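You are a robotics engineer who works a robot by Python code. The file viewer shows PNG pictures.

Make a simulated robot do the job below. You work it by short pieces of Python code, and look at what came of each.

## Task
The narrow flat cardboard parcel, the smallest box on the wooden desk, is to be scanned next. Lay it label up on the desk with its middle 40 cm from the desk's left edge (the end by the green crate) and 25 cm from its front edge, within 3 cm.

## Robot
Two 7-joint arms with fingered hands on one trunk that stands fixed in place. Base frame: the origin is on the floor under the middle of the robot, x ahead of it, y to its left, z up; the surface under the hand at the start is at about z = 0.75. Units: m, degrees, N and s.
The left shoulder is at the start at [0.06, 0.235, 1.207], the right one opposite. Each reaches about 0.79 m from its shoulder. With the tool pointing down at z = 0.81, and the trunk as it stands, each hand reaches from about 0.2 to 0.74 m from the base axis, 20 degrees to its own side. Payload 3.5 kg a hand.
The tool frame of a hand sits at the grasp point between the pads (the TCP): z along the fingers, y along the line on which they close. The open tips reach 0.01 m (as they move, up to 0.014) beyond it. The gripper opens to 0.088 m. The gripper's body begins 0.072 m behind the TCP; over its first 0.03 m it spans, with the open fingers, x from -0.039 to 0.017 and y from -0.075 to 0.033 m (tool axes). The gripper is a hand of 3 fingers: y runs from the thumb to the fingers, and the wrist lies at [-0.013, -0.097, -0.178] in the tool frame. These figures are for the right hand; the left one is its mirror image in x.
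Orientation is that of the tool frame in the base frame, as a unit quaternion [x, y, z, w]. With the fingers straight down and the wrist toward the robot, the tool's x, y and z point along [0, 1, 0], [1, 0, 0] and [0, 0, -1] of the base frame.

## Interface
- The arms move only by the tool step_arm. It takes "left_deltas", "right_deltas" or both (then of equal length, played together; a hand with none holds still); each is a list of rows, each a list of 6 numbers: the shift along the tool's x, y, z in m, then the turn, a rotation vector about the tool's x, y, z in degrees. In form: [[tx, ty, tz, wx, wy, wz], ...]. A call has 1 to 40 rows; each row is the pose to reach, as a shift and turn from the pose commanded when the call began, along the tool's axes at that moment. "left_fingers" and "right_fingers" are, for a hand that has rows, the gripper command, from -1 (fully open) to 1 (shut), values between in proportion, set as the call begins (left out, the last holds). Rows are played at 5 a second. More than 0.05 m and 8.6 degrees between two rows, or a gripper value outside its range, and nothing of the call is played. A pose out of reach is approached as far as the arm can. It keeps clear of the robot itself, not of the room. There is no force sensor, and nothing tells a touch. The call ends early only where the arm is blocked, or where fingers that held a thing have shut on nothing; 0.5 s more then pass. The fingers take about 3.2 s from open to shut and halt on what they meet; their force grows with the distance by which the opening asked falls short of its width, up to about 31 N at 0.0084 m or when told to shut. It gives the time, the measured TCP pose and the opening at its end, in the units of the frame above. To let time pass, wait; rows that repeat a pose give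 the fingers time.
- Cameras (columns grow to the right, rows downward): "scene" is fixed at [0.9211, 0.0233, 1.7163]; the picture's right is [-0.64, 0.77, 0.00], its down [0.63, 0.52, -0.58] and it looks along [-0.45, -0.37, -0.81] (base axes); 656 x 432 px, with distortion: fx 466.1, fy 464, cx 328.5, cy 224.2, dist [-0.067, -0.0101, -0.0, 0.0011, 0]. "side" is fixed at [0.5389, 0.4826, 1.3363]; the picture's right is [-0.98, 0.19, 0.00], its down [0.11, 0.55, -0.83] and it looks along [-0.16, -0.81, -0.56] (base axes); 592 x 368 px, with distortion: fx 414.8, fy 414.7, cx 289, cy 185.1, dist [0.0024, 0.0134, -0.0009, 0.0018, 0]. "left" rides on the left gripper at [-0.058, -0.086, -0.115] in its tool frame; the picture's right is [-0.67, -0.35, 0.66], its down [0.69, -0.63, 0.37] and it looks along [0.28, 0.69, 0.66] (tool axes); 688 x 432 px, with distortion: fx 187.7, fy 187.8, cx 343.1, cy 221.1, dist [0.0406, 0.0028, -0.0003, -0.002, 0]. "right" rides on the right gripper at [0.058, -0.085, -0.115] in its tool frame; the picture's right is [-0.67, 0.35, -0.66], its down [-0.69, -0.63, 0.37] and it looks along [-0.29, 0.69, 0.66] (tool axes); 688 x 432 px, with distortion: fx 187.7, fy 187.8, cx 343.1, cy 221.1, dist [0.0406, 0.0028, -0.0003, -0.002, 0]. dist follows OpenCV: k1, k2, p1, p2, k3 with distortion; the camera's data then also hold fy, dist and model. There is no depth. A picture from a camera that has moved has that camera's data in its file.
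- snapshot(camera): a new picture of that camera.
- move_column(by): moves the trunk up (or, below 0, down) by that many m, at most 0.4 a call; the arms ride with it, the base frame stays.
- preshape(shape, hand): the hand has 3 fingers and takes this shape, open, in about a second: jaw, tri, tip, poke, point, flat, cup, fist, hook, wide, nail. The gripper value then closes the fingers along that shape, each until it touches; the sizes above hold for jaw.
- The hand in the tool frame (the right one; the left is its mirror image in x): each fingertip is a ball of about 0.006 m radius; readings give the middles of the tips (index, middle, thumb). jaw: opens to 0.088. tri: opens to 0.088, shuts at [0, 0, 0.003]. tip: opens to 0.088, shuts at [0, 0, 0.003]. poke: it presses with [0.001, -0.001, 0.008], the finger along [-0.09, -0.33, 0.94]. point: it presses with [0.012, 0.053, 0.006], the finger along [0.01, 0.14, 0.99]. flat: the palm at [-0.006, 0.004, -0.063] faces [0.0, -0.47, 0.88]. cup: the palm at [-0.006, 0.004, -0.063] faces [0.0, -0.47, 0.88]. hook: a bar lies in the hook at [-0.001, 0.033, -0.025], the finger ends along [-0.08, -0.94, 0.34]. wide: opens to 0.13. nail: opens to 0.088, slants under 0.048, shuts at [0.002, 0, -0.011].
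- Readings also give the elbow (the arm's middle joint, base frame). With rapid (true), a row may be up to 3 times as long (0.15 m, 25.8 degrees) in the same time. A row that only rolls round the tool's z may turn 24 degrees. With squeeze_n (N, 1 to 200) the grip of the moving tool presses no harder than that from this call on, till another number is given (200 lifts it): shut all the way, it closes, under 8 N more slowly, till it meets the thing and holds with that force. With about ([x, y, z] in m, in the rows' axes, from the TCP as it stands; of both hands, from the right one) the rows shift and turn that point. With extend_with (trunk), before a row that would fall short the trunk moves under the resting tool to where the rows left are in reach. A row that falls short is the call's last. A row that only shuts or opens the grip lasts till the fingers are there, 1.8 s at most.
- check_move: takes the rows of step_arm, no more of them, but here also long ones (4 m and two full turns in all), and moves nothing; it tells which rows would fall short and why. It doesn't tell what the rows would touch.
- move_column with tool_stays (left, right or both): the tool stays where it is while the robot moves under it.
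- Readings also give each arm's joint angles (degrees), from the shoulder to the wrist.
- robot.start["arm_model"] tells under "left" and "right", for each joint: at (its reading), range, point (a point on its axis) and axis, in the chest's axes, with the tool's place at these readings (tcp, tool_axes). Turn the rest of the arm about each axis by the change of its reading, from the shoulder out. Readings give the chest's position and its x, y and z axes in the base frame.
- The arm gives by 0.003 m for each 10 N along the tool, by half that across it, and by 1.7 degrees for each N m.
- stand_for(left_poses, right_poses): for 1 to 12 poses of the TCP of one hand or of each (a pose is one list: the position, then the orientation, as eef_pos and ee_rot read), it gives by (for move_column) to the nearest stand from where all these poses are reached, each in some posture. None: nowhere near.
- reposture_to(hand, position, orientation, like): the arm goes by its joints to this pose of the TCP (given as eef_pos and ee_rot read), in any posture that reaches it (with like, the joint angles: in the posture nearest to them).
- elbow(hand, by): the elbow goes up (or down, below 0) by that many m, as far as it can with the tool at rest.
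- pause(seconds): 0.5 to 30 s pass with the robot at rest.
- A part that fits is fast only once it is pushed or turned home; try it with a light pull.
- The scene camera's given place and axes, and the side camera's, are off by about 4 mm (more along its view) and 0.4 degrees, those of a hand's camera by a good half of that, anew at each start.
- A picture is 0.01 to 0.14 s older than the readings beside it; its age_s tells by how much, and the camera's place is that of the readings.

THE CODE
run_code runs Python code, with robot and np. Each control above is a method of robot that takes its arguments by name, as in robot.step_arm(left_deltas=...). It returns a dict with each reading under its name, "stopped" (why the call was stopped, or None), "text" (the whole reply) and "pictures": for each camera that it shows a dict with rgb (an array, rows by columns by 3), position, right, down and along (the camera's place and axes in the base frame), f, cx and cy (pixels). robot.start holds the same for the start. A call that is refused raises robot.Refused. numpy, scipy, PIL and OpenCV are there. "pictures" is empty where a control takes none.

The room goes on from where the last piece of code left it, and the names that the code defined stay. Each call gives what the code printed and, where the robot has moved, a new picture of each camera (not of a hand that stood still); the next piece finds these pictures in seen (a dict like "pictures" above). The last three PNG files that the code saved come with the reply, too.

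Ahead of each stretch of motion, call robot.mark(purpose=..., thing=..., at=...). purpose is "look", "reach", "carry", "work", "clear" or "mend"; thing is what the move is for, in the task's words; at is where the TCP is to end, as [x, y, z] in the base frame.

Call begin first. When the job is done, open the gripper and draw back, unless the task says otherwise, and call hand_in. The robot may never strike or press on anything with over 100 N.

Request:
begin()

```text
The code runs in /workdir/runs/start0.
clock: 0.0
left_eef_pos: [0.5526, -0.0667, 1.1378]
left_ee_rot: [0.707, 0.708, 0.0, -0.001]
left_width: 0.0875
left_shape: jaw
left_fingertips: [[-0.0053, 0.0487, 0.0016], [0.0087, 0.0499, 0.0037], [0.0, -0.0502, 0.0012]]
left_joint angles: [90.0, 12.2, -41.1, 75.7, 84.8, -131.2, 108.1]
left_elbow: [0.357, 0.1839, 1.1867]
right_eef_pos: [0.3316, -0.3702, 1.042]
right_ee_rot: [0.707, 0.707, 0.0, -0.001]
right_width: 0.0878
right_shape: jaw
right_fingertips: [[0.005, 0.0496, 0.0025], [-0.0083, 0.0501, 0.0019], [-0.0002, -0.0494, 0.0004]]
right_joint angles: [15.5, 146.9, -35.5, 143.7, 55.2, -13.3, 88.9]
right_elbow: [0.0389, -0.4208, 1.4314]
trunk travel left (down, up): [-0.268, 0.187]
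chest position: [-0.001, -0.0012, 1.1928]
chest axes: [[0.9954, 0.0001, -0.0957], [0.0, 1.0, 0.0015], [0.0957, -0.0015, 0.9954]]
at 0 s; pictures: scene, right, left, side
```

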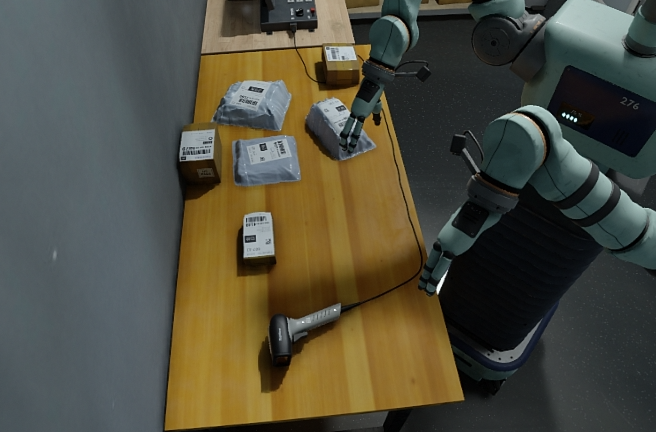

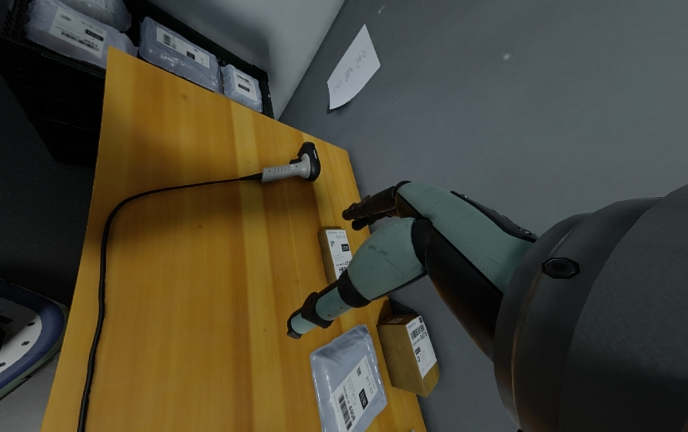

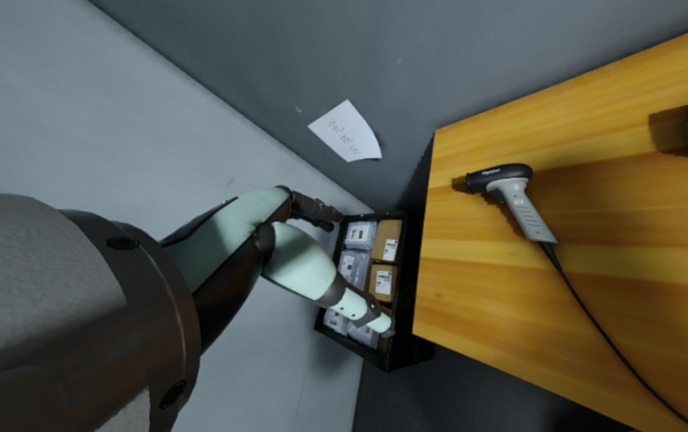

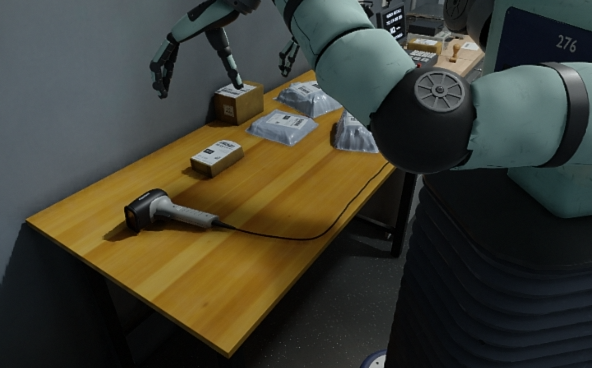

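```python
import cv2
from PIL import Image
S=robot.start
print({k:v for k,v in S.items() if k not in('pictures','text')})
for k,p in S['pictures'].items():
    print(k,{a:b for a,b in p.items() if a!='rgb'})
    Image.fromarray(p['rgb']).resize((p['rgb'].shape[1]*2,p['rgb'].shape[0]*2),Image.LANCZOS).save(k+'0.png')
```

```text
{'stopped': None, 'clock': 0.0, 'left_eef_pos': [0.5526, -0.0667, 1.1378], 'left_ee_rot': [0.707, 0.708, 0.0, -0.001], 'left_width': 0.0875, 'left_shape': 'jaw', 'left_fingertips': [[-0.0053, 0.0487, 0.0016], [0.0087, 0.0499, 0.0037], [0.0, -0.0502, 0.0012]], 'left_joint angles': [90.0, 12.2, -41.1, 75.7, 84.8, -131.2, 108.1], 'left_elbow': [0.357, 0.1839, 1.1867], 'right_eef_pos': [0.3316, -0.3702, 1.042], 'right_ee_rot': [0.707, 0.707, 0.0, -0.001], 'right_width': 0.0878, 'right_shape': 'jaw', 'right_fingertips': [[0.005, 0.0496, 0.0025], [-0.0083, 0.0501, 0.0019], [-0.0002, -0.0494, 0.0004]], 'right_joint angles': [15.5, 146.9, -35.5, 143.7, 55.2, -13.3, 88.9], 'right_elbow': [0.0389, -0.4208, 1.4314], 'trunk travel left (down, up)': [-0.268, 0.187], 'chest position': [-0.001, -0.0012, 1.1928], 'chest axes': [[0.9954, 0.0001, -0.0957], [0.0, 1.0, 0.0015], [0.0957, -0.0015, 0.9954]], 'arm_model': {'left': {'at': [90.01, 12.25, -41.1, 75.72, 84.78, -131.19, 108.14], 'range': [[-66.0, 170.0], [-23.0, 147.0], [-147.0, 147.0], [2.0, 144.0], [-164.0, 164.0], [-164.0, 164.0], [-172.0, 172.0]], 'point': [[0.0371, 0.1748, 0.0007], [0.057, 0.2363, 0.0197], [0.147, 0.2289, 0.0177], [0.3553, 0.187, 0.0281], [0.401, 0.1137, 0.0699], [0.4378, -0.0499, 0.1682], [0.475, -0.0499, 0.1277]], 'axis': [[0.0006, -0.9558, -0.2941], [-0.0024, -0.2941, 0.9558], [-0.9963, 0.0825, 0.0228], [-0.0629, -0.5242, -0.8493], [-0.1895, 0.8417, -0.5056], [-0.9447, 0.2684, -0.1885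], [-0.6762, 0.0008, 0.7367]], 'slides': [False, False, False, False, False, False, False], 'tcp': [0.5514, -0.0628, 0.0006], 'tool_axes': [[-0.0009, 1.0, -0.0019], [0.9953, 0.0011, 0.0967], [0.0967, -0.0018, -0.9953]]}, 'right': {'at': [15.51, 146.88, -35.54, 143.75, 55.21, -13.31, 88.88], 'range': [[-66.0, 170.0], [-23.0, 147.0], [-147.0, 147.0], [2.0, 144.0], [-164.0, 164.0], [-164.0, 164.0], [-172.0, 172.0]], 'point': [[0.0371, -0.1712, 0.0013], [0.0424, -0.2384, 0.0021], [0.0268, -0.2883, 0.0758], [0.0165, -0.4167, 0.2451], [0.0962, -0.4178, 0.1917], [0.2272, -0.3793, 0.0534], [0.2644, -0.3793, 0.0128]], 'axis': [[-0.0008, -0.9549, 0.2969], [-0.963, -0.0793, -0.2576], [-0.1728, -0.552, 0.8157], [0.3915, 0.7215, 0.5712], [0.6738, 0.198, -0.7119], [0.9761, -0.0164, 0.2167], [0.676, -0.0012, -0.7369]], 'slides': [False, False, False, False, False, False, False], 'tcp': [0.3408, -0.3669, -0.1143], 'tool_axes': [[-0.0001, 1.0, -0.0017], [0.9953, 0.0003, 0.0964], [0.0964, -0.0017, -0.9953]]}}}
scene {'position': array([0.9211, 0.0233, 1.7163]), 'right': array([-0.6367,  0.7711,  0.    ]), 'down': array([ 0.6283,  0.5188, -0.5797]), 'along': array([-0.447 , -0.3691, -0.8148]), 'f': 466.1, 'cx': 328.5, 'cy': 224.2, 'fy': 464.0, 'dist': array([-0.067 , -0.0101, -0.    ,  0.0011,  0.    ]), 'model': 'radial', 'age_s': 0.115}
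right {'position': array([ 0.2463, -0.3133,  1.1568]), 'right': array([ 0.3493, -0.671 ,  0.6539]), 'down': array([-0.6296, -0.685 , -0.3667]), 'along': array([ 0.694 , -0.2836, -0.6618]), 'f': 187.7, 'cx': 343.1, 'cy': 221.1, 'fy': 187.8, 'dist': array([ 0.0406,  0.0028, -0.0003, -0.002 ,  0.    ]), 'model': 'radial', 'age_s': 0.034}
left {'position': array([ 0.4668, -0.124 ,  1.253 ]), 'right': array([-0.3486, -0.6697, -0.6557]), 'down': array([-0.6312,  0.685 , -0.3639]), 'along': array([ 0.6928,  0.287 , -0.6615]), 'f': 187.7, 'cx': 343.1, 'cy': 221.1, 'fy': 187.8, 'dist': array([ 0.0406,  0.0028, -0.0003, -0.002 ,  0.    ]), 'model': 'radial', 'age_s': 0.035}
side {'position': array([0.5389, 0.4826, 1.3363]), 'right': array([-0.981,  0.194,  0.   ]), 'down': array([ 0.1083,  0.5479, -0.8295]), 'along': array([-0.1609, -0.8138, -0.5585]), 'f': 414.8, 'cx': 289.0, 'cy': 185.1, 'fy': 414.7, 'dist': array([ 0.0024,  0.0134, -0.0009,  0.0018,  0.    ]), 'model': 'radial', 'age_s': 0.096}
at 0 s; pictures: right0.png, left0.png, side0.png
```

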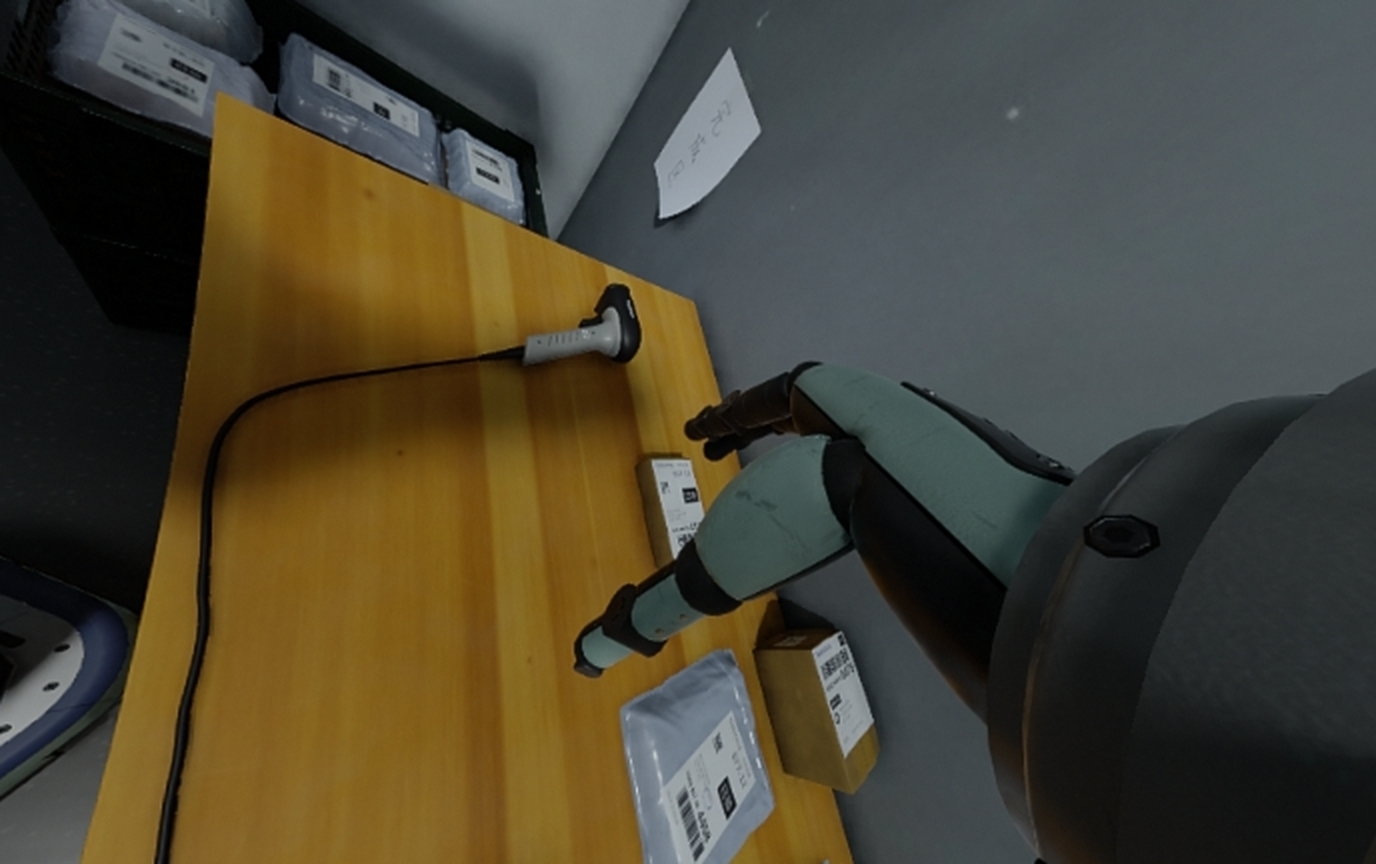

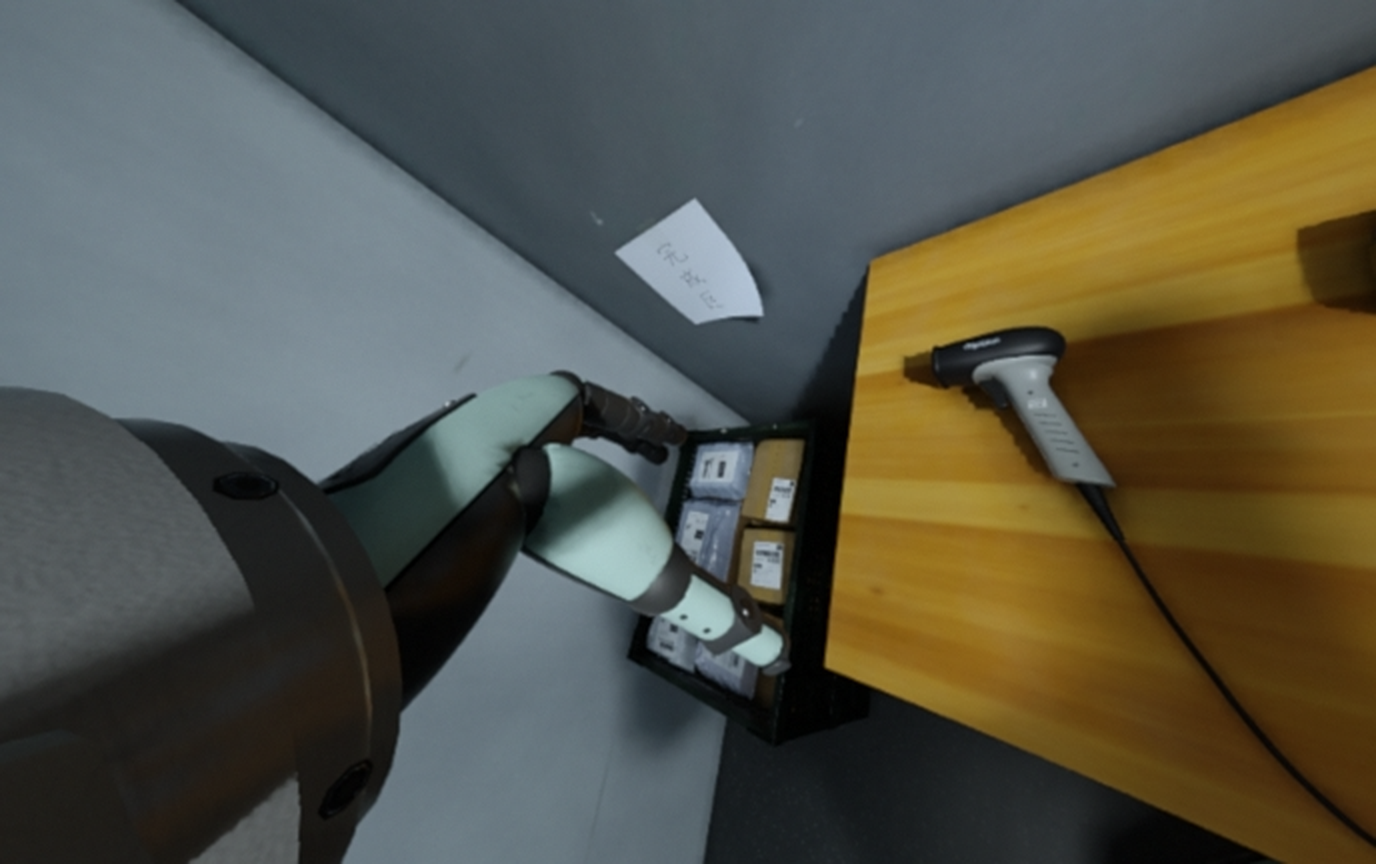

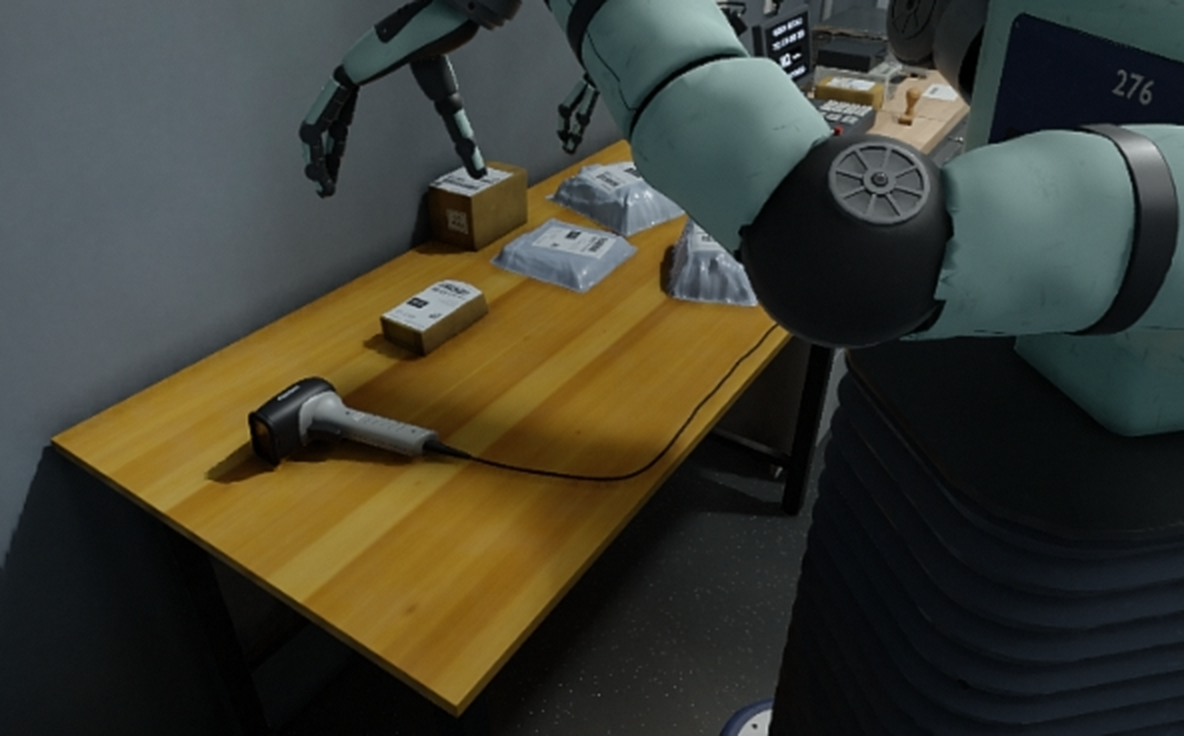

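View /workdir/runs/start0/scene0.png

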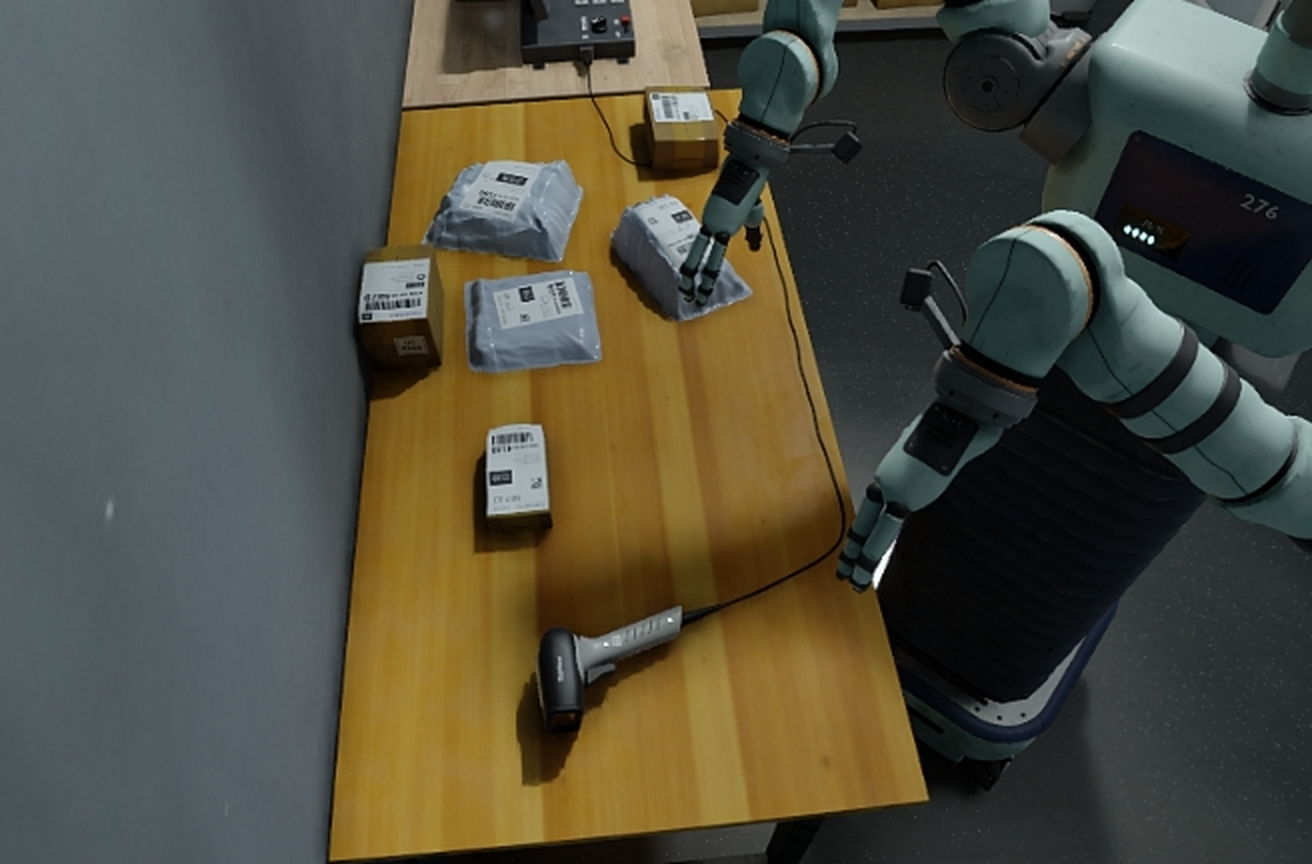

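```python
def Kd(p):
    K=np.array([[p['f'],0,p['cx']],[0,p.get('fy',p['f']),p['cy']],[0,0,1.]]);return K,np.array(p['dist'],float)
def Rm(p): return np.array([p['right'],p['down'],p['along']],float)
def ray(p,uv):
    K,d=Kd(p)
    n=cv2.undistortPointsIter(np.array([[uv]],float),K,d,None,None,(3,100,1e-9))[0,0]
    v=Rm(p).T@np.array([n[0],n[1],1]);return np.array(p['position'],float),v/np.linalg.norm(v)
def onz(p,uv,z):
    o,v=ray(p,uv);return o+v*(z-o[2])/v[2]
def proj(p,X):
    K,d=Kd(p);X=np.atleast_2d(X).astype(float)
    c=(X-p['position'])@Rm(p).T
    return cv2.projectPoints(c,np.zeros(3),np.zeros(3),K,d)[0][:,0]
def tri(obs):
    A=np.zeros((3,3));b=np.zeros(3)
    for p,uv in obs:
        o,v=ray(p,uv);M=np.eye(3)-np.outer(v,v);A+=M;b+=M@o
    X=np.linalg.solve(A,b)
    return X,[np.round(proj(p,X)[0]-uv,1) for p,uv in obs]
P=S['pictures']
h=lambda u,v:((u+.5)/2-.5,(v+.5)/2-.5)
FL=[(P['scene'],h(928,799)),(P['side'],h(457,707)),(P['left'],h(826,665)),(P['right'],h(218,93))]
BL=[(P['scene'],h(330,860)),(P['side'],h(52,439)),(P['left'],h(870,261)),(P['right'],h(694,301))]
for o in (FL,BL):
    print(tri(o))
    print([np.round(onz(p,uv,.75),3) for p,uv in o])
for uv in [(402,111),(741,89)]: print(onz(P['scene'],h(*uv),.75))
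def crop(p,x0,y0,x1,y1,s,name,pts=None,gain=1):
    im=np.clip(p['rgb'][y0:y1,x0:x1].astype(float)*gain,0,255).astype(np.uint8)
    im=cv2.resize(im,None,fx=s,fy=s,interpolation=cv2.INTER_CUBIC)
    if pts is not None:
        for u,v in pts: cv2.circle(im,(int(round((u-x0+.5)*s-.5)),int(round((v-y0+.5)*s-.5))),3,(255,0,0),-1)
    Image.fromarray(im).save(name)
crop(P['scene'],220,195,300,285,10,'a.png',gain=1.2)
crop(P['side'],175,125,265,195,10,'b.png',gain=1.3)
crop(P['right'],300,210,380,300,10,'c.png',gain=1.6)
```

```text
(array([0.55550958, 0.07666903, 0.75150739]), [array([0. , 0.5]), array([ 0.7, -0.6]), array([-0.5,  0.8]), array([2.2, 1.6])])
[array([0.554, 0.076, 0.75 ]), array([0.557, 0.077, 0.75 ]), array([0.556, 0.075, 0.75 ]), array([0.556, 0.081, 0.75 ])]
(array([ 0.97910271, -0.3454963 ,  0.75473168]), [array([ 0.4, -1.6]), array([-1.5, -0.1]), array([-0.7,  0.4]), array([-0.2,  0.5])])
[array([ 0.982, -0.346,  0.75 ]), array([ 0.979, -0.351,  0.75 ]), array([ 0.983, -0.35 ,  0.75 ]), array([ 0.992, -0.345,  0.75 ])]
[ 0.11323985 -1.22528844  0.75      ]
[-0.31396541 -0.80374012  0.75      ]
at 0 s; pictures: a.png, b.png, c.png
```

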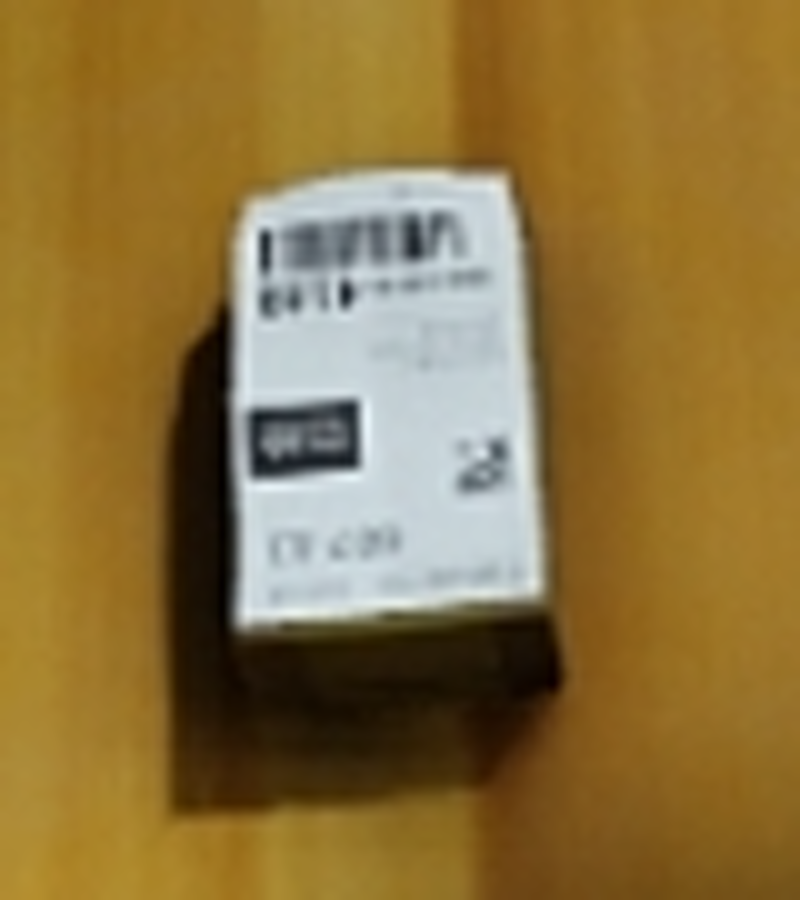

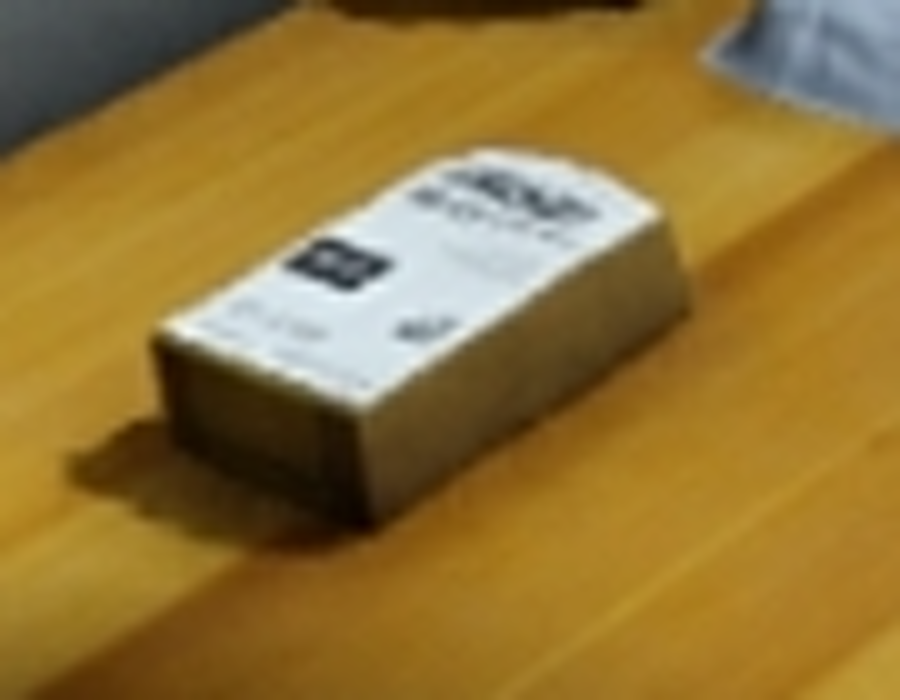

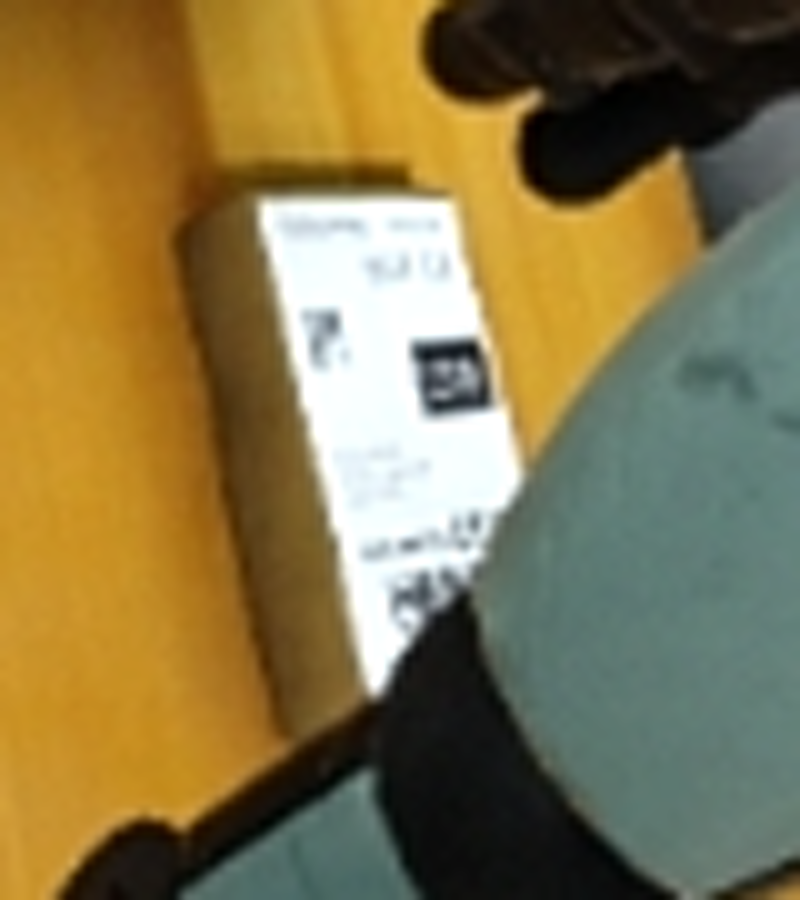

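```python
def c2(x0,y0,s): return lambda u,v:(x0+(u+.5)/s-.5,y0+(v+.5)/s-.5)
a=c2(220,195,10);b=c2(175,125,10);c=c2(300,210,10)
sc,si,ri,le=P['scene'],P['side'],P['right'],P['left']
pts={'top front-left':[(sc,a(551,607)),(si,b(361,412)),(ri,c(252,190))],
'top back-left':[(sc,a(236,638)),(si,b(152,334)),(ri,c(455,193))],
'top front-right':[(sc,a(512,172)),(si,b(667,207))],
'bot front-left':[(sc,a(563,686)),(si,b(374,531)),(ri,c(178,238))],
'bot back-left':[(sc,a(250,712)),(si,b(173,443))],
'blk':[(sc,a(304,437)),(si,b(337,264)),(ri,c(452,378))]}
R={}
for k,o in pts.items():
    R[k]=tri(o)[0];print(k,tri(o))
print('bot front-right',onz(si,b(692,313),.752))
O=np.array([.5555,.0767,.752])
eb=tri(BL)[0]-tri(FL)[0];eb[2]=0;print(np.linalg.norm(eb),np.degrees(np.arctan2(eb[1],eb[0])))
FR=onz(sc,h(741,89),.752);er=FR-O;print(np.linalg.norm(er),np.degrees(np.arctan2(er[1],er[0])))
ang=np.radians(-44.8)
eb=np.array([np.cos(ang),np.sin(ang),0]);er=np.array([eb[1],-eb[0],0])
D=lambda X:np.round([(X-O)@er,(X-O)@eb,X[2]],4)
W=lambda r,b_,z:np.array([*(O+r*er+b_*eb)[:2],z])
for k in R: print(k,D(R[k]))
print(D(onz(si,b(692,313),.752)))
T=W(.4,.25,.752);print('target',T)
for n,uv,z in [('handle end',(680,620),.77),('head',(560,630),.79),('cord',(760,590),.755),('cord',(840,540),.755),('cord',(815,420),.755),('bag',(600,360),.755),('bag2',(680,320),.755)]:
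    print(n,D(onz(sc,h(*uv),z)))
for nm,p in (('sc',sc),('si',si),('ri',ri)):
    im=cv2.resize(p['rgb'],None,fx=2,fy=2,interpolation=cv2.INTER_CUBIC)
    X=[W(r,0,.752) for r in np.arange(0,1.25,.05) if nm!='ri' or r<.6]+[W(0,r,.752) for r in np.arange(0,.61,.05)]+[T]
    for u,v in proj(p,np.array(X)): cv2.circle(im,(int(round(u*2+.5)),int(round(v*2+.5))),2,(255,0,0),-1)
    Image.fromarray(im).save(nm+'.png')
```

```text
top front-left (array([ 0.56060376, -0.43555367,  0.79073405]), [array([ 0.5, -0.3]), array([-0.5,  0.3]), array([0.3, 0.2])])
top back-left (array([ 0.61316784, -0.4876149 ,  0.79002179]), [array([ 0.3, -0.6]), array([-0.7,  0.2]), array([-0.1,  0.1])])
top front-right (array([ 0.47312306, -0.53306514,  0.78844879]), [array([ 0.1, -0.4]), array([-0.3,  0.2])])
bot front-left (array([ 0.56087925, -0.43664139,  0.75415574]), [array([ 0.3, -0.4]), array([-0.4,  0.3]), array([0.2, 0.1])])
bot back-left (array([ 0.61267753, -0.49115868,  0.75320416]), [array([ 0.3, -1. ]), array([-0.7,  0.5])])
blk (array([ 0.563387  , -0.51462535,  0.7898537 ]), [array([ 0.4, -0.2]), array([-0.3,  0.4]), array([0.5, 0.1])])
bot front-right [ 0.46706605 -0.53832632  0.752     ]
0.5980423932951698 -44.903273550759955
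1.2343803996153622 -134.61207246090717
top front-left [0.3599 0.3646 0.7907]
top back-left [0.3598 0.4386 0.79  ]
top front-right [0.4907 0.3712 0.7884]
bot front-left [0.3605 0.3655 0.7542]
bot back-left [0.3626 0.4407 0.7532]
blk [0.414  0.4223 0.7899]
[0.4987 0.3706 0.752 ]
target [ 0.451039   -0.38328685  0.752     ]
handle end [0.2162 0.229  0.77  ]
head [0.2078 0.36   0.79  ]
cord [0.2512 0.1326 0.755 ]
cord [0.307  0.0275 0.755 ]
cord [0.4867 0.022  0.755 ]
bag [0.6169 0.2928 0.755 ]
bag2 [0.6802 0.1762 0.755 ]
at 0 s; pictures: sc.png, si.png, ri.png
```

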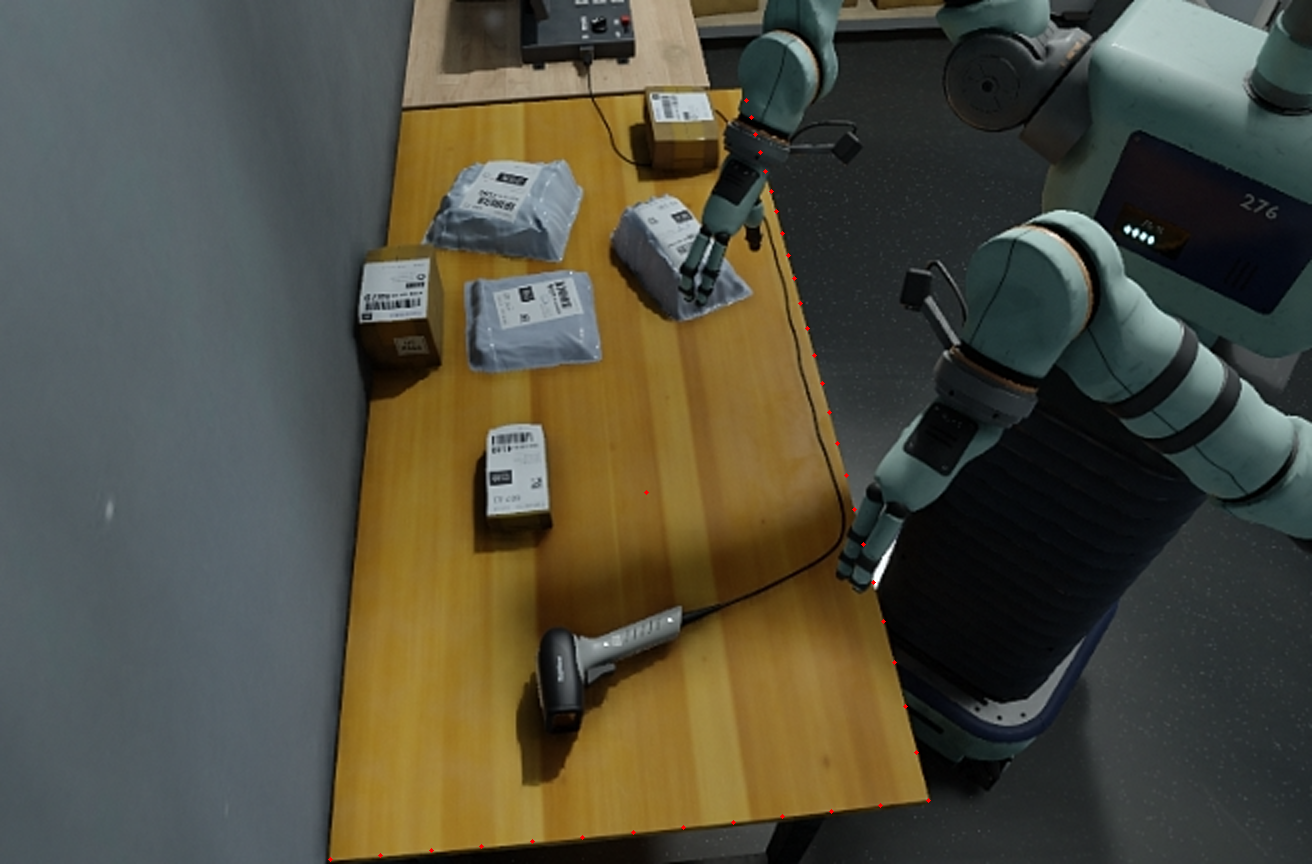

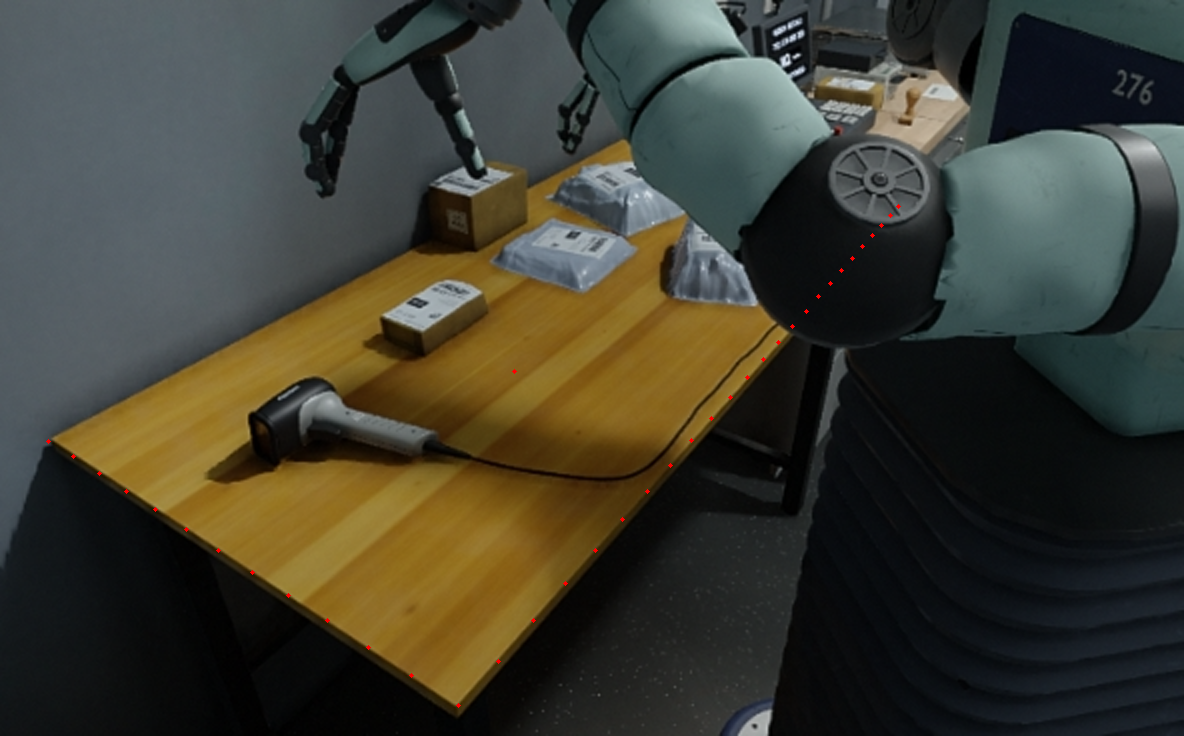

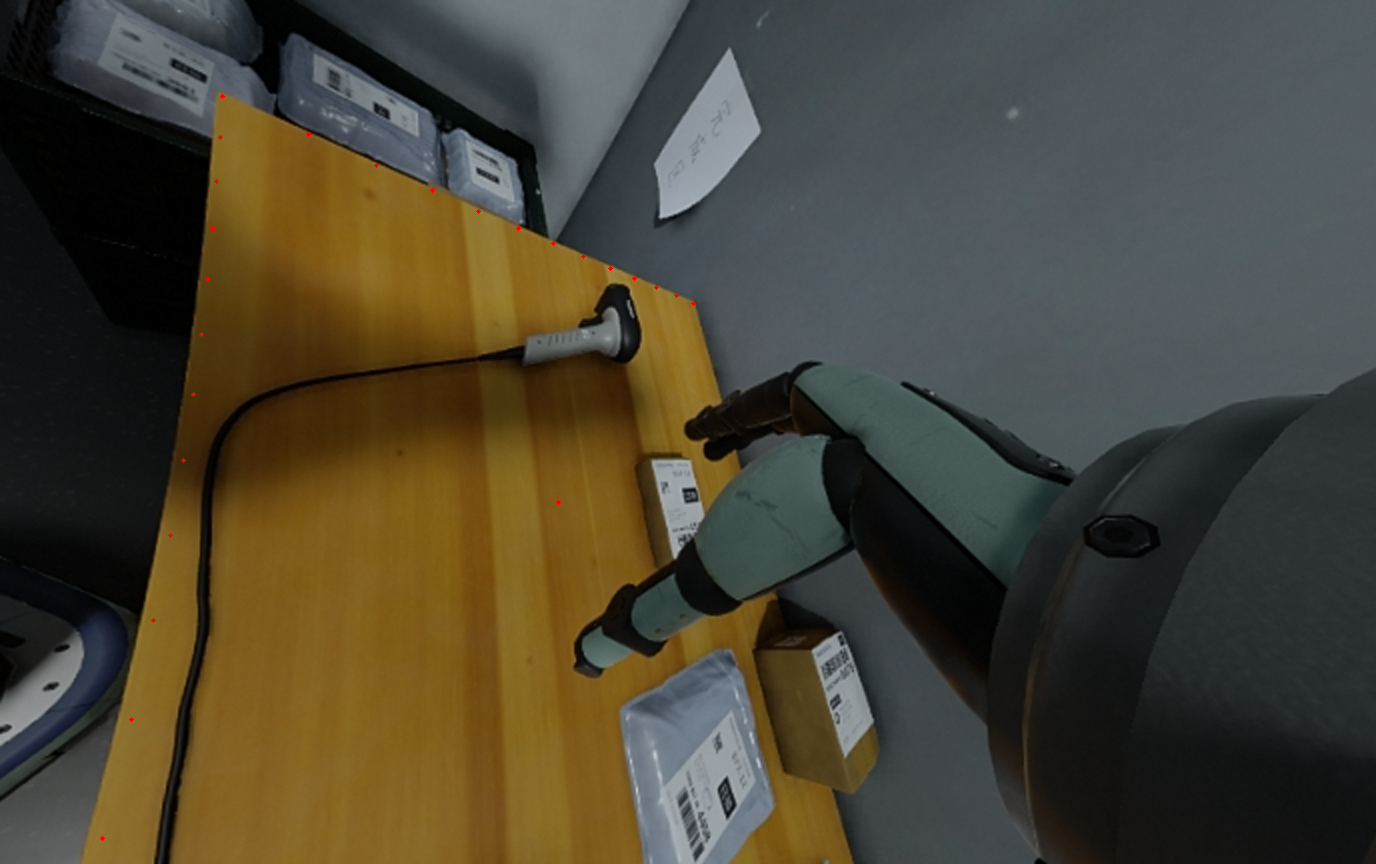

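```python
from scipy.spatial.transform import Rotation as Ro, Slerp
# other boxes, for size
for n,uvs,z in [('far box',[(646,88),(709,88),(718,139),(653,141)],.82),('wall box',[(366,250),(434,246),(427,318),(358,322)],.85)]:
    print(n,[D(onz(sc,h(*uv),z))[:2] for uv in uvs])
R0=Ro.from_matrix(np.array([[0,1,0],[1,0,0],[0,0,-1.]]).T)
def Ry(yaw): return Ro.from_euler('z',yaw,degrees=True)*R0
cp=np.array(S['right_eef_pos']);cr=Ro.from_quat(S['right_ee_rot'])
def rows(poses,p0,r0):
    return [[*map(float,r0.inv().apply(p-p0)),*map(float,(r0.inv()*r).as_rotvec(degrees=True))] for p,r in poses]
def ease(n):
    t=np.arange(1,n+1)/n;return t*t*(3-2*t)
def bez(cs,t):
    cs=[np.array(c_,float) for c_ in cs]
    while len(cs)>1: cs=[(1-t)*x+t*y for x,y in zip(cs[:-1],cs[1:])]
    return cs[0]
def path(cs,r0,r1,n):
    sl=Slerp([0,1],Ro.concatenate([r0,r1]))
    return [(bez(cs,t),sl(min(t,1))) for t in ease(n)]
C=W(.428,.4045,.771);yaw=-43.3
print(C)
pre=C+[0,0,.065]
p1=path([cp,pre+[-.03,.02,.10],pre],cr,Ry(yaw),14)
p2=path([pre,C],Ry(yaw),Ry(yaw),4)
Tp=W(.4,.25,.771)
p3=path([C,C+[0,0,.06],Tp+[0,0,.06],Tp],Ry(yaw),Ry(-44.8),12)
r=robot.check_move(right_deltas=rows(p1+p2+p3,cp,cr));print(r['text'])
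```

```text
far box [array([1.1498, 0.1809]), array([1.1396, 0.0771]), array([1.0001, 0.0814]), array([1.0049, 0.1831])]
wall box [array([0.7654, 0.599 ]), array([0.763 , 0.5061]), array([0.6276, 0.5089]), array([0.63  , 0.5973])]
[ 0.54093792 -0.51202081  0.771     ]
every row is in reach
right fingertips at the last pose, as now bent (base frame): [[0.488, -0.413, 0.772], [0.479, -0.424, 0.771], [0.415, -0.347, 0.772]]
at 0 s; pictures: scene, side
```

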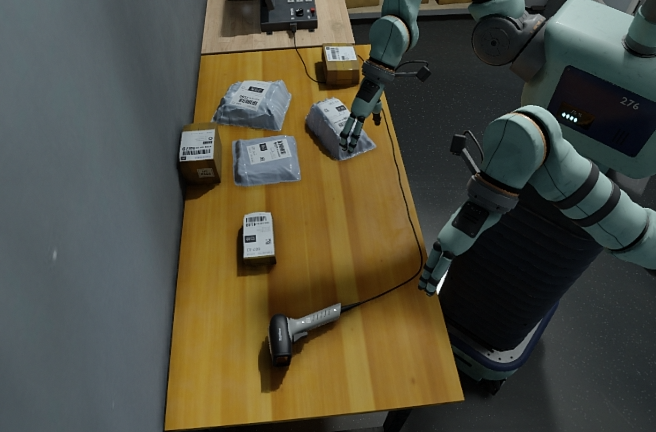

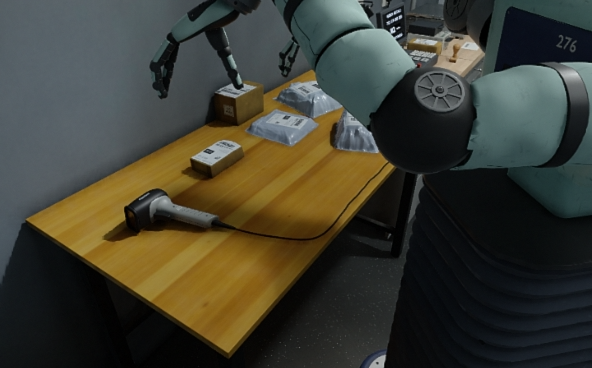

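```python
def go(poses,**kw):
    global cp,cr
    r=robot.step_arm(right_deltas=rows(poses,cp,cr),**kw)
    cp,cr=poses[-1]
    print(r['text'])
    return r
robot.mark(purpose='reach',thing='narrow flat cardboard parcel',at=[float(x) for x in C])
r=go(p1,right_fingers=-1)
```

```text
clock: 4.2
left_eef_pos: [0.5529, -0.0668, 1.1378]
left_ee_rot: [0.707, 0.708, 0.0, -0.001]
left_width: 0.0875
left_shape: jaw
left_fingertips: [[-0.0053, 0.0487, 0.0016], [0.0087, 0.0499, 0.0037], [0.0, -0.0502, 0.0012]]
left_joint angles: [90.0, 12.3, -41.1, 75.9, 85.0, -131.5, 108.3]
left_elbow: [0.357, 0.1839, 1.1867]
right_eef_pos: [0.541, -0.5093, 0.8401]
right_ee_rot: [0.917, 0.398, 0.001, 0.001]
right_width: 0.088
right_shape: jaw
right_fingertips: [[0.005, 0.0496, 0.0025], [-0.0083, 0.0501, 0.0019], [-0.0002, -0.0494, 0.0004]]
right_joint angles: [31.3, 61.5, -29.6, 78.6, 54.1, -75.2, 86.3]
right_elbow: [0.1759, -0.486, 1.0665]
right joints allow a turn about the tool's z of: [80.0, -90.0]
trunk travel left (down, up): [-0.268, 0.187]
chest position: [0.0018, -0.0018, 1.1934]
chest axes: [[0.9953, 0.0002, -0.0965], [0.0, 1.0, 0.0018], [0.0965, -0.0018, 0.9953]]
at 4 s; pictures: scene, right, side
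```

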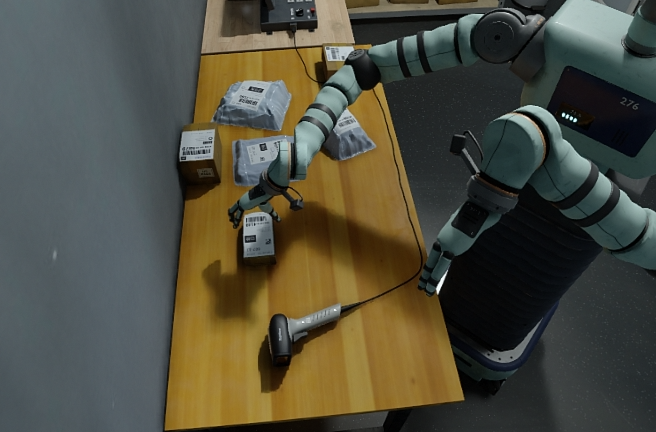

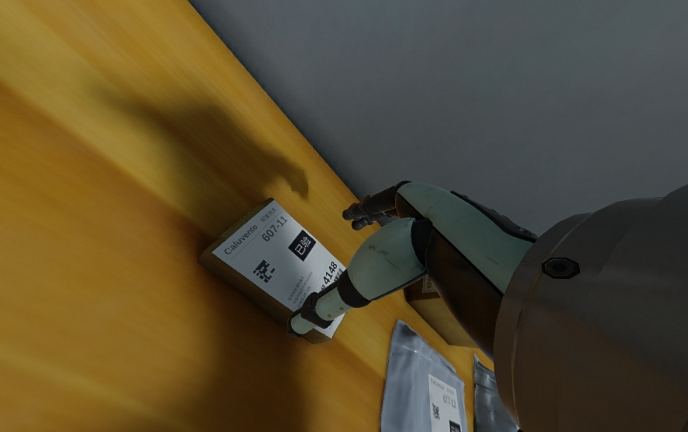

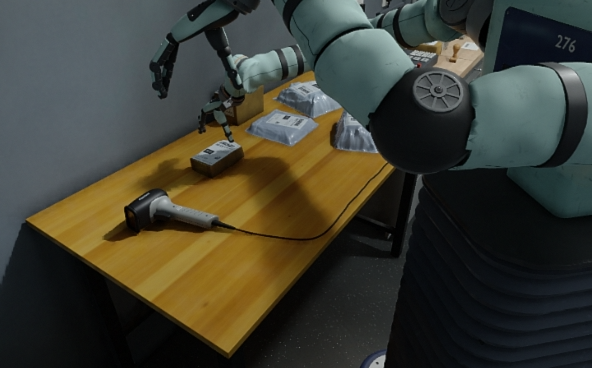

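```python
s=robot.snapshot(camera='right');print(s['text'])
q=s['pictures']['right'];print({k:v for k,v in q.items() if k!='rgb'})
print(cp)
X=[R['top front-left'],R['top back-left'],R['top front-right'],R['bot front-left'],W(.4987,.3706,.752),R['blk']]
tips=[np.array(r['right_eef_pos'])+Ro.from_quat(r['right_ee_rot']).apply(t) for t in r['right_fingertips']]
crop(q,185,180,385,360,5,'a.png',proj(q,np.array(X+tips)),gain=2)
crop(q,185,180,385,360,5,'b.png',gain=2)
```

```text
taken
{'position': array([ 0.5179, -0.4094,  0.9542]), 'right': array([-0.2051, -0.7262,  0.6561]), 'down': array([-0.9271, -0.0708, -0.3682]), 'along': array([ 0.3139, -0.6837, -0.6588]), 'f': 187.7, 'cx': 343.1, 'cy': 221.1, 'fy': 187.8, 'dist': array([ 0.0406,  0.0028, -0.0003, -0.002 ,  0.    ]), 'model': 'radial', 'age_s': 0.018}
[ 0.54093792 -0.51202081  0.836     ]
at 4 s; pictures: a.png, b.png
```

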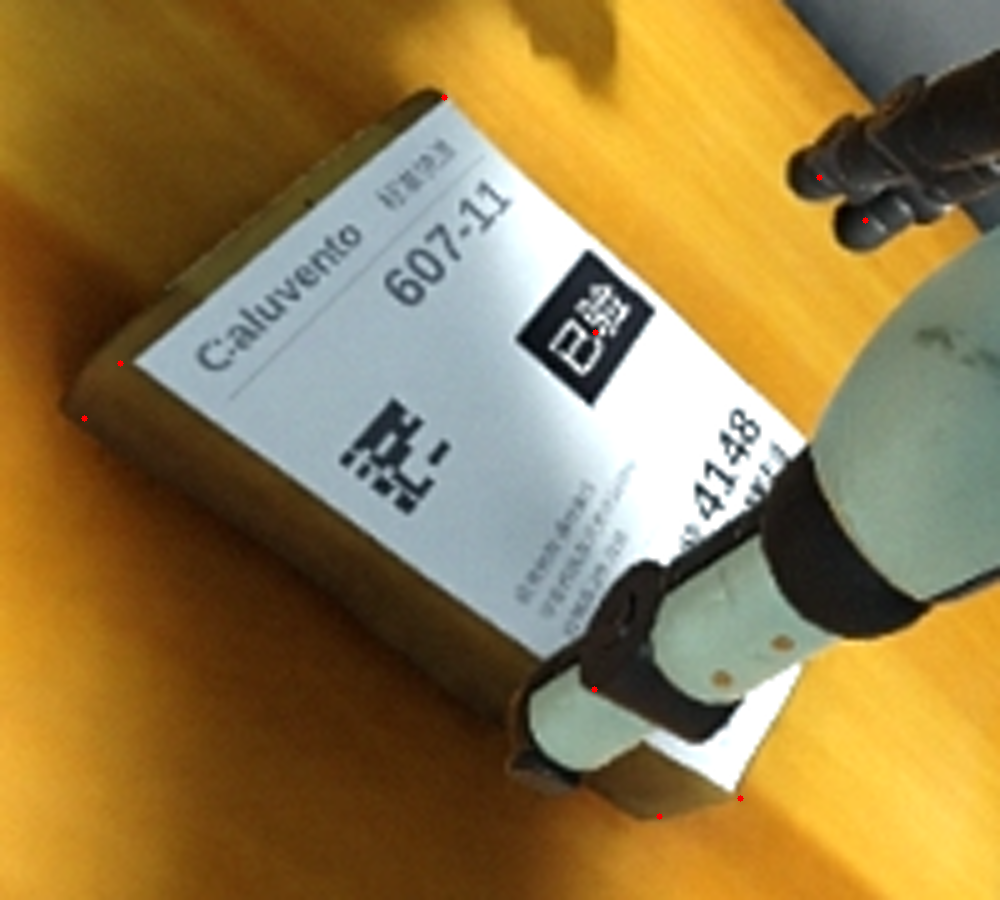

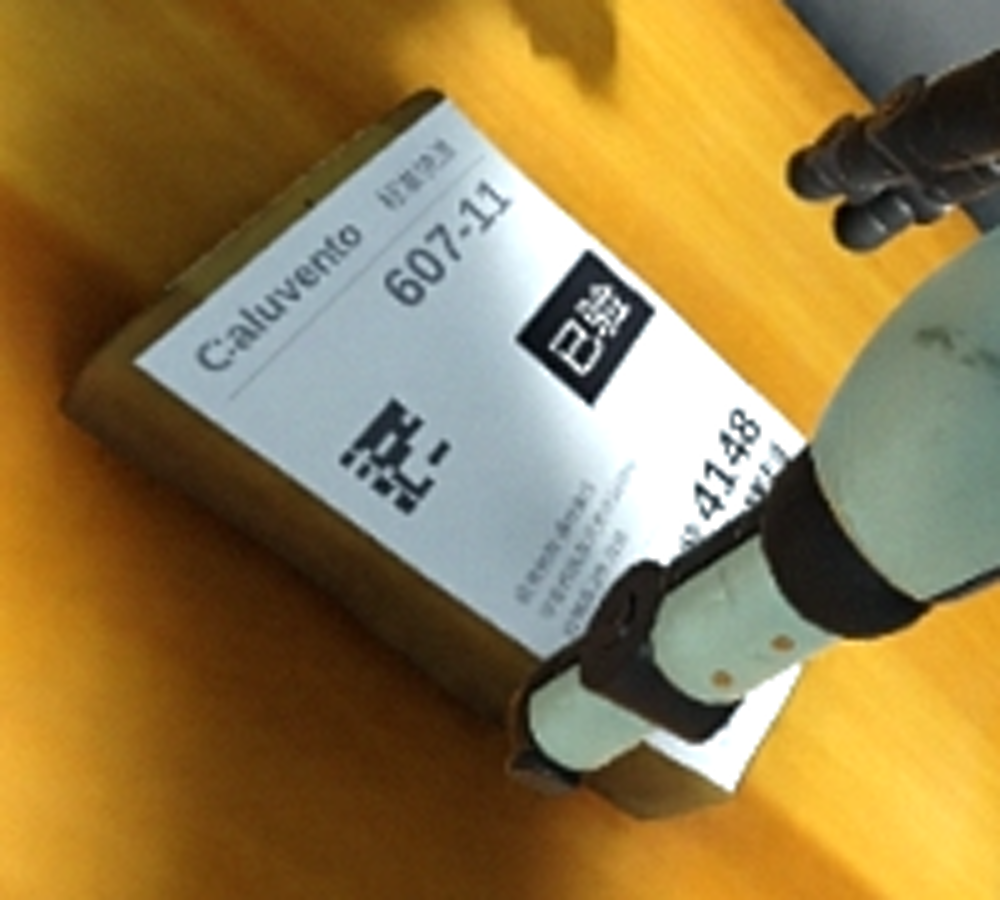

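```python
d=c2(185,180,5)
for n,uv,z in [('top back-left',(437,85),.79),('top back edge',(600,250),.79),('top back edge2',(806,440),.79),('label fl',(134,361),.79),('label front',(540,655),.79),('label fr',(733,792),.789),('bot fl',(58,405),.752),('bot front',(300,585),.752),('bot front2',(490,725),.752),('bot fr',(648,822),.752),('blk',(587,327),.79)]:
    print(n,D(onz(q,d(*uv),z)))
print(tri(pts['blk']+[(q,d(587,327))]))
print(tri([(sc,a(545,600)),(si,b(362,405)),(ri,c(258,198)),(q,d(134,361))]))
print('tcp',D(np.array(r['right_eef_pos'])),'cmd',D(cp),[D(t) for t in tips])
z=robot.check_move(right_deltas=[[0,0,0,0,0,0]]);print(z['text']);print({k:v for k,v in z.items() if 'right' in k})
print(tips)
```

```text
top back-left [0.3571 0.4395 0.79  ]
top back edge [0.404 0.438 0.79 ]
top back edge2 [0.4706 0.44   0.79  ]
label fl [0.3608 0.366  0.79  ]
label front [0.44   0.3683 0.79  ]
label fr [0.4883 0.3711 0.789 ]
bot fl [0.3561 0.3654 0.752 ]
bot front [0.4073 0.3648 0.752 ]
bot front2 [0.4543 0.3651 0.752 ]
bot fr [0.4969 0.3685 0.752 ]
blk [0.4119 0.4218 0.79  ]
(array([ 0.56371889, -0.51402182,  0.78999393]), [array([ 0.5, -0. ]), array([-0.4,  0.5]), array([ 0.4, -0.2]), array([1.1, 0.7])])
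(array([ 0.56023795, -0.43763492,  0.79123414]), [array([ 0.6, -0.3]), array([-0.5,  0.4]), array([ 0.3, -0.1]), array([1. , 0.5])])
tcp [0.426  0.4026 0.8401] cmd [0.428  0.4045 0.836 ] [array([0.4195, 0.4521, 0.8377]), array([0.4328, 0.453 , 0.8383]), array([0.4277, 0.3533, 0.8396])]
every row is in reach
right fingertips at the last pose, as now bent (base frame): [[0.579, -0.541, 0.837], [0.57, -0.552, 0.836], [0.504, -0.477, 0.838]]
{'right fingertips at the last pose, as now bent (base frame)': [[0.579, -0.541, 0.837], [0.57, -0.552, 0.836], [0.504, -0.477, 0.838]]}
[array([ 0.58065148, -0.53952549,  0.83773574]), array([ 0.57193167, -0.54958132,  0.83832324]), array([ 0.50478048, -0.47570796,  0.83956978])]
at 4 s; pictures: scene, side
```

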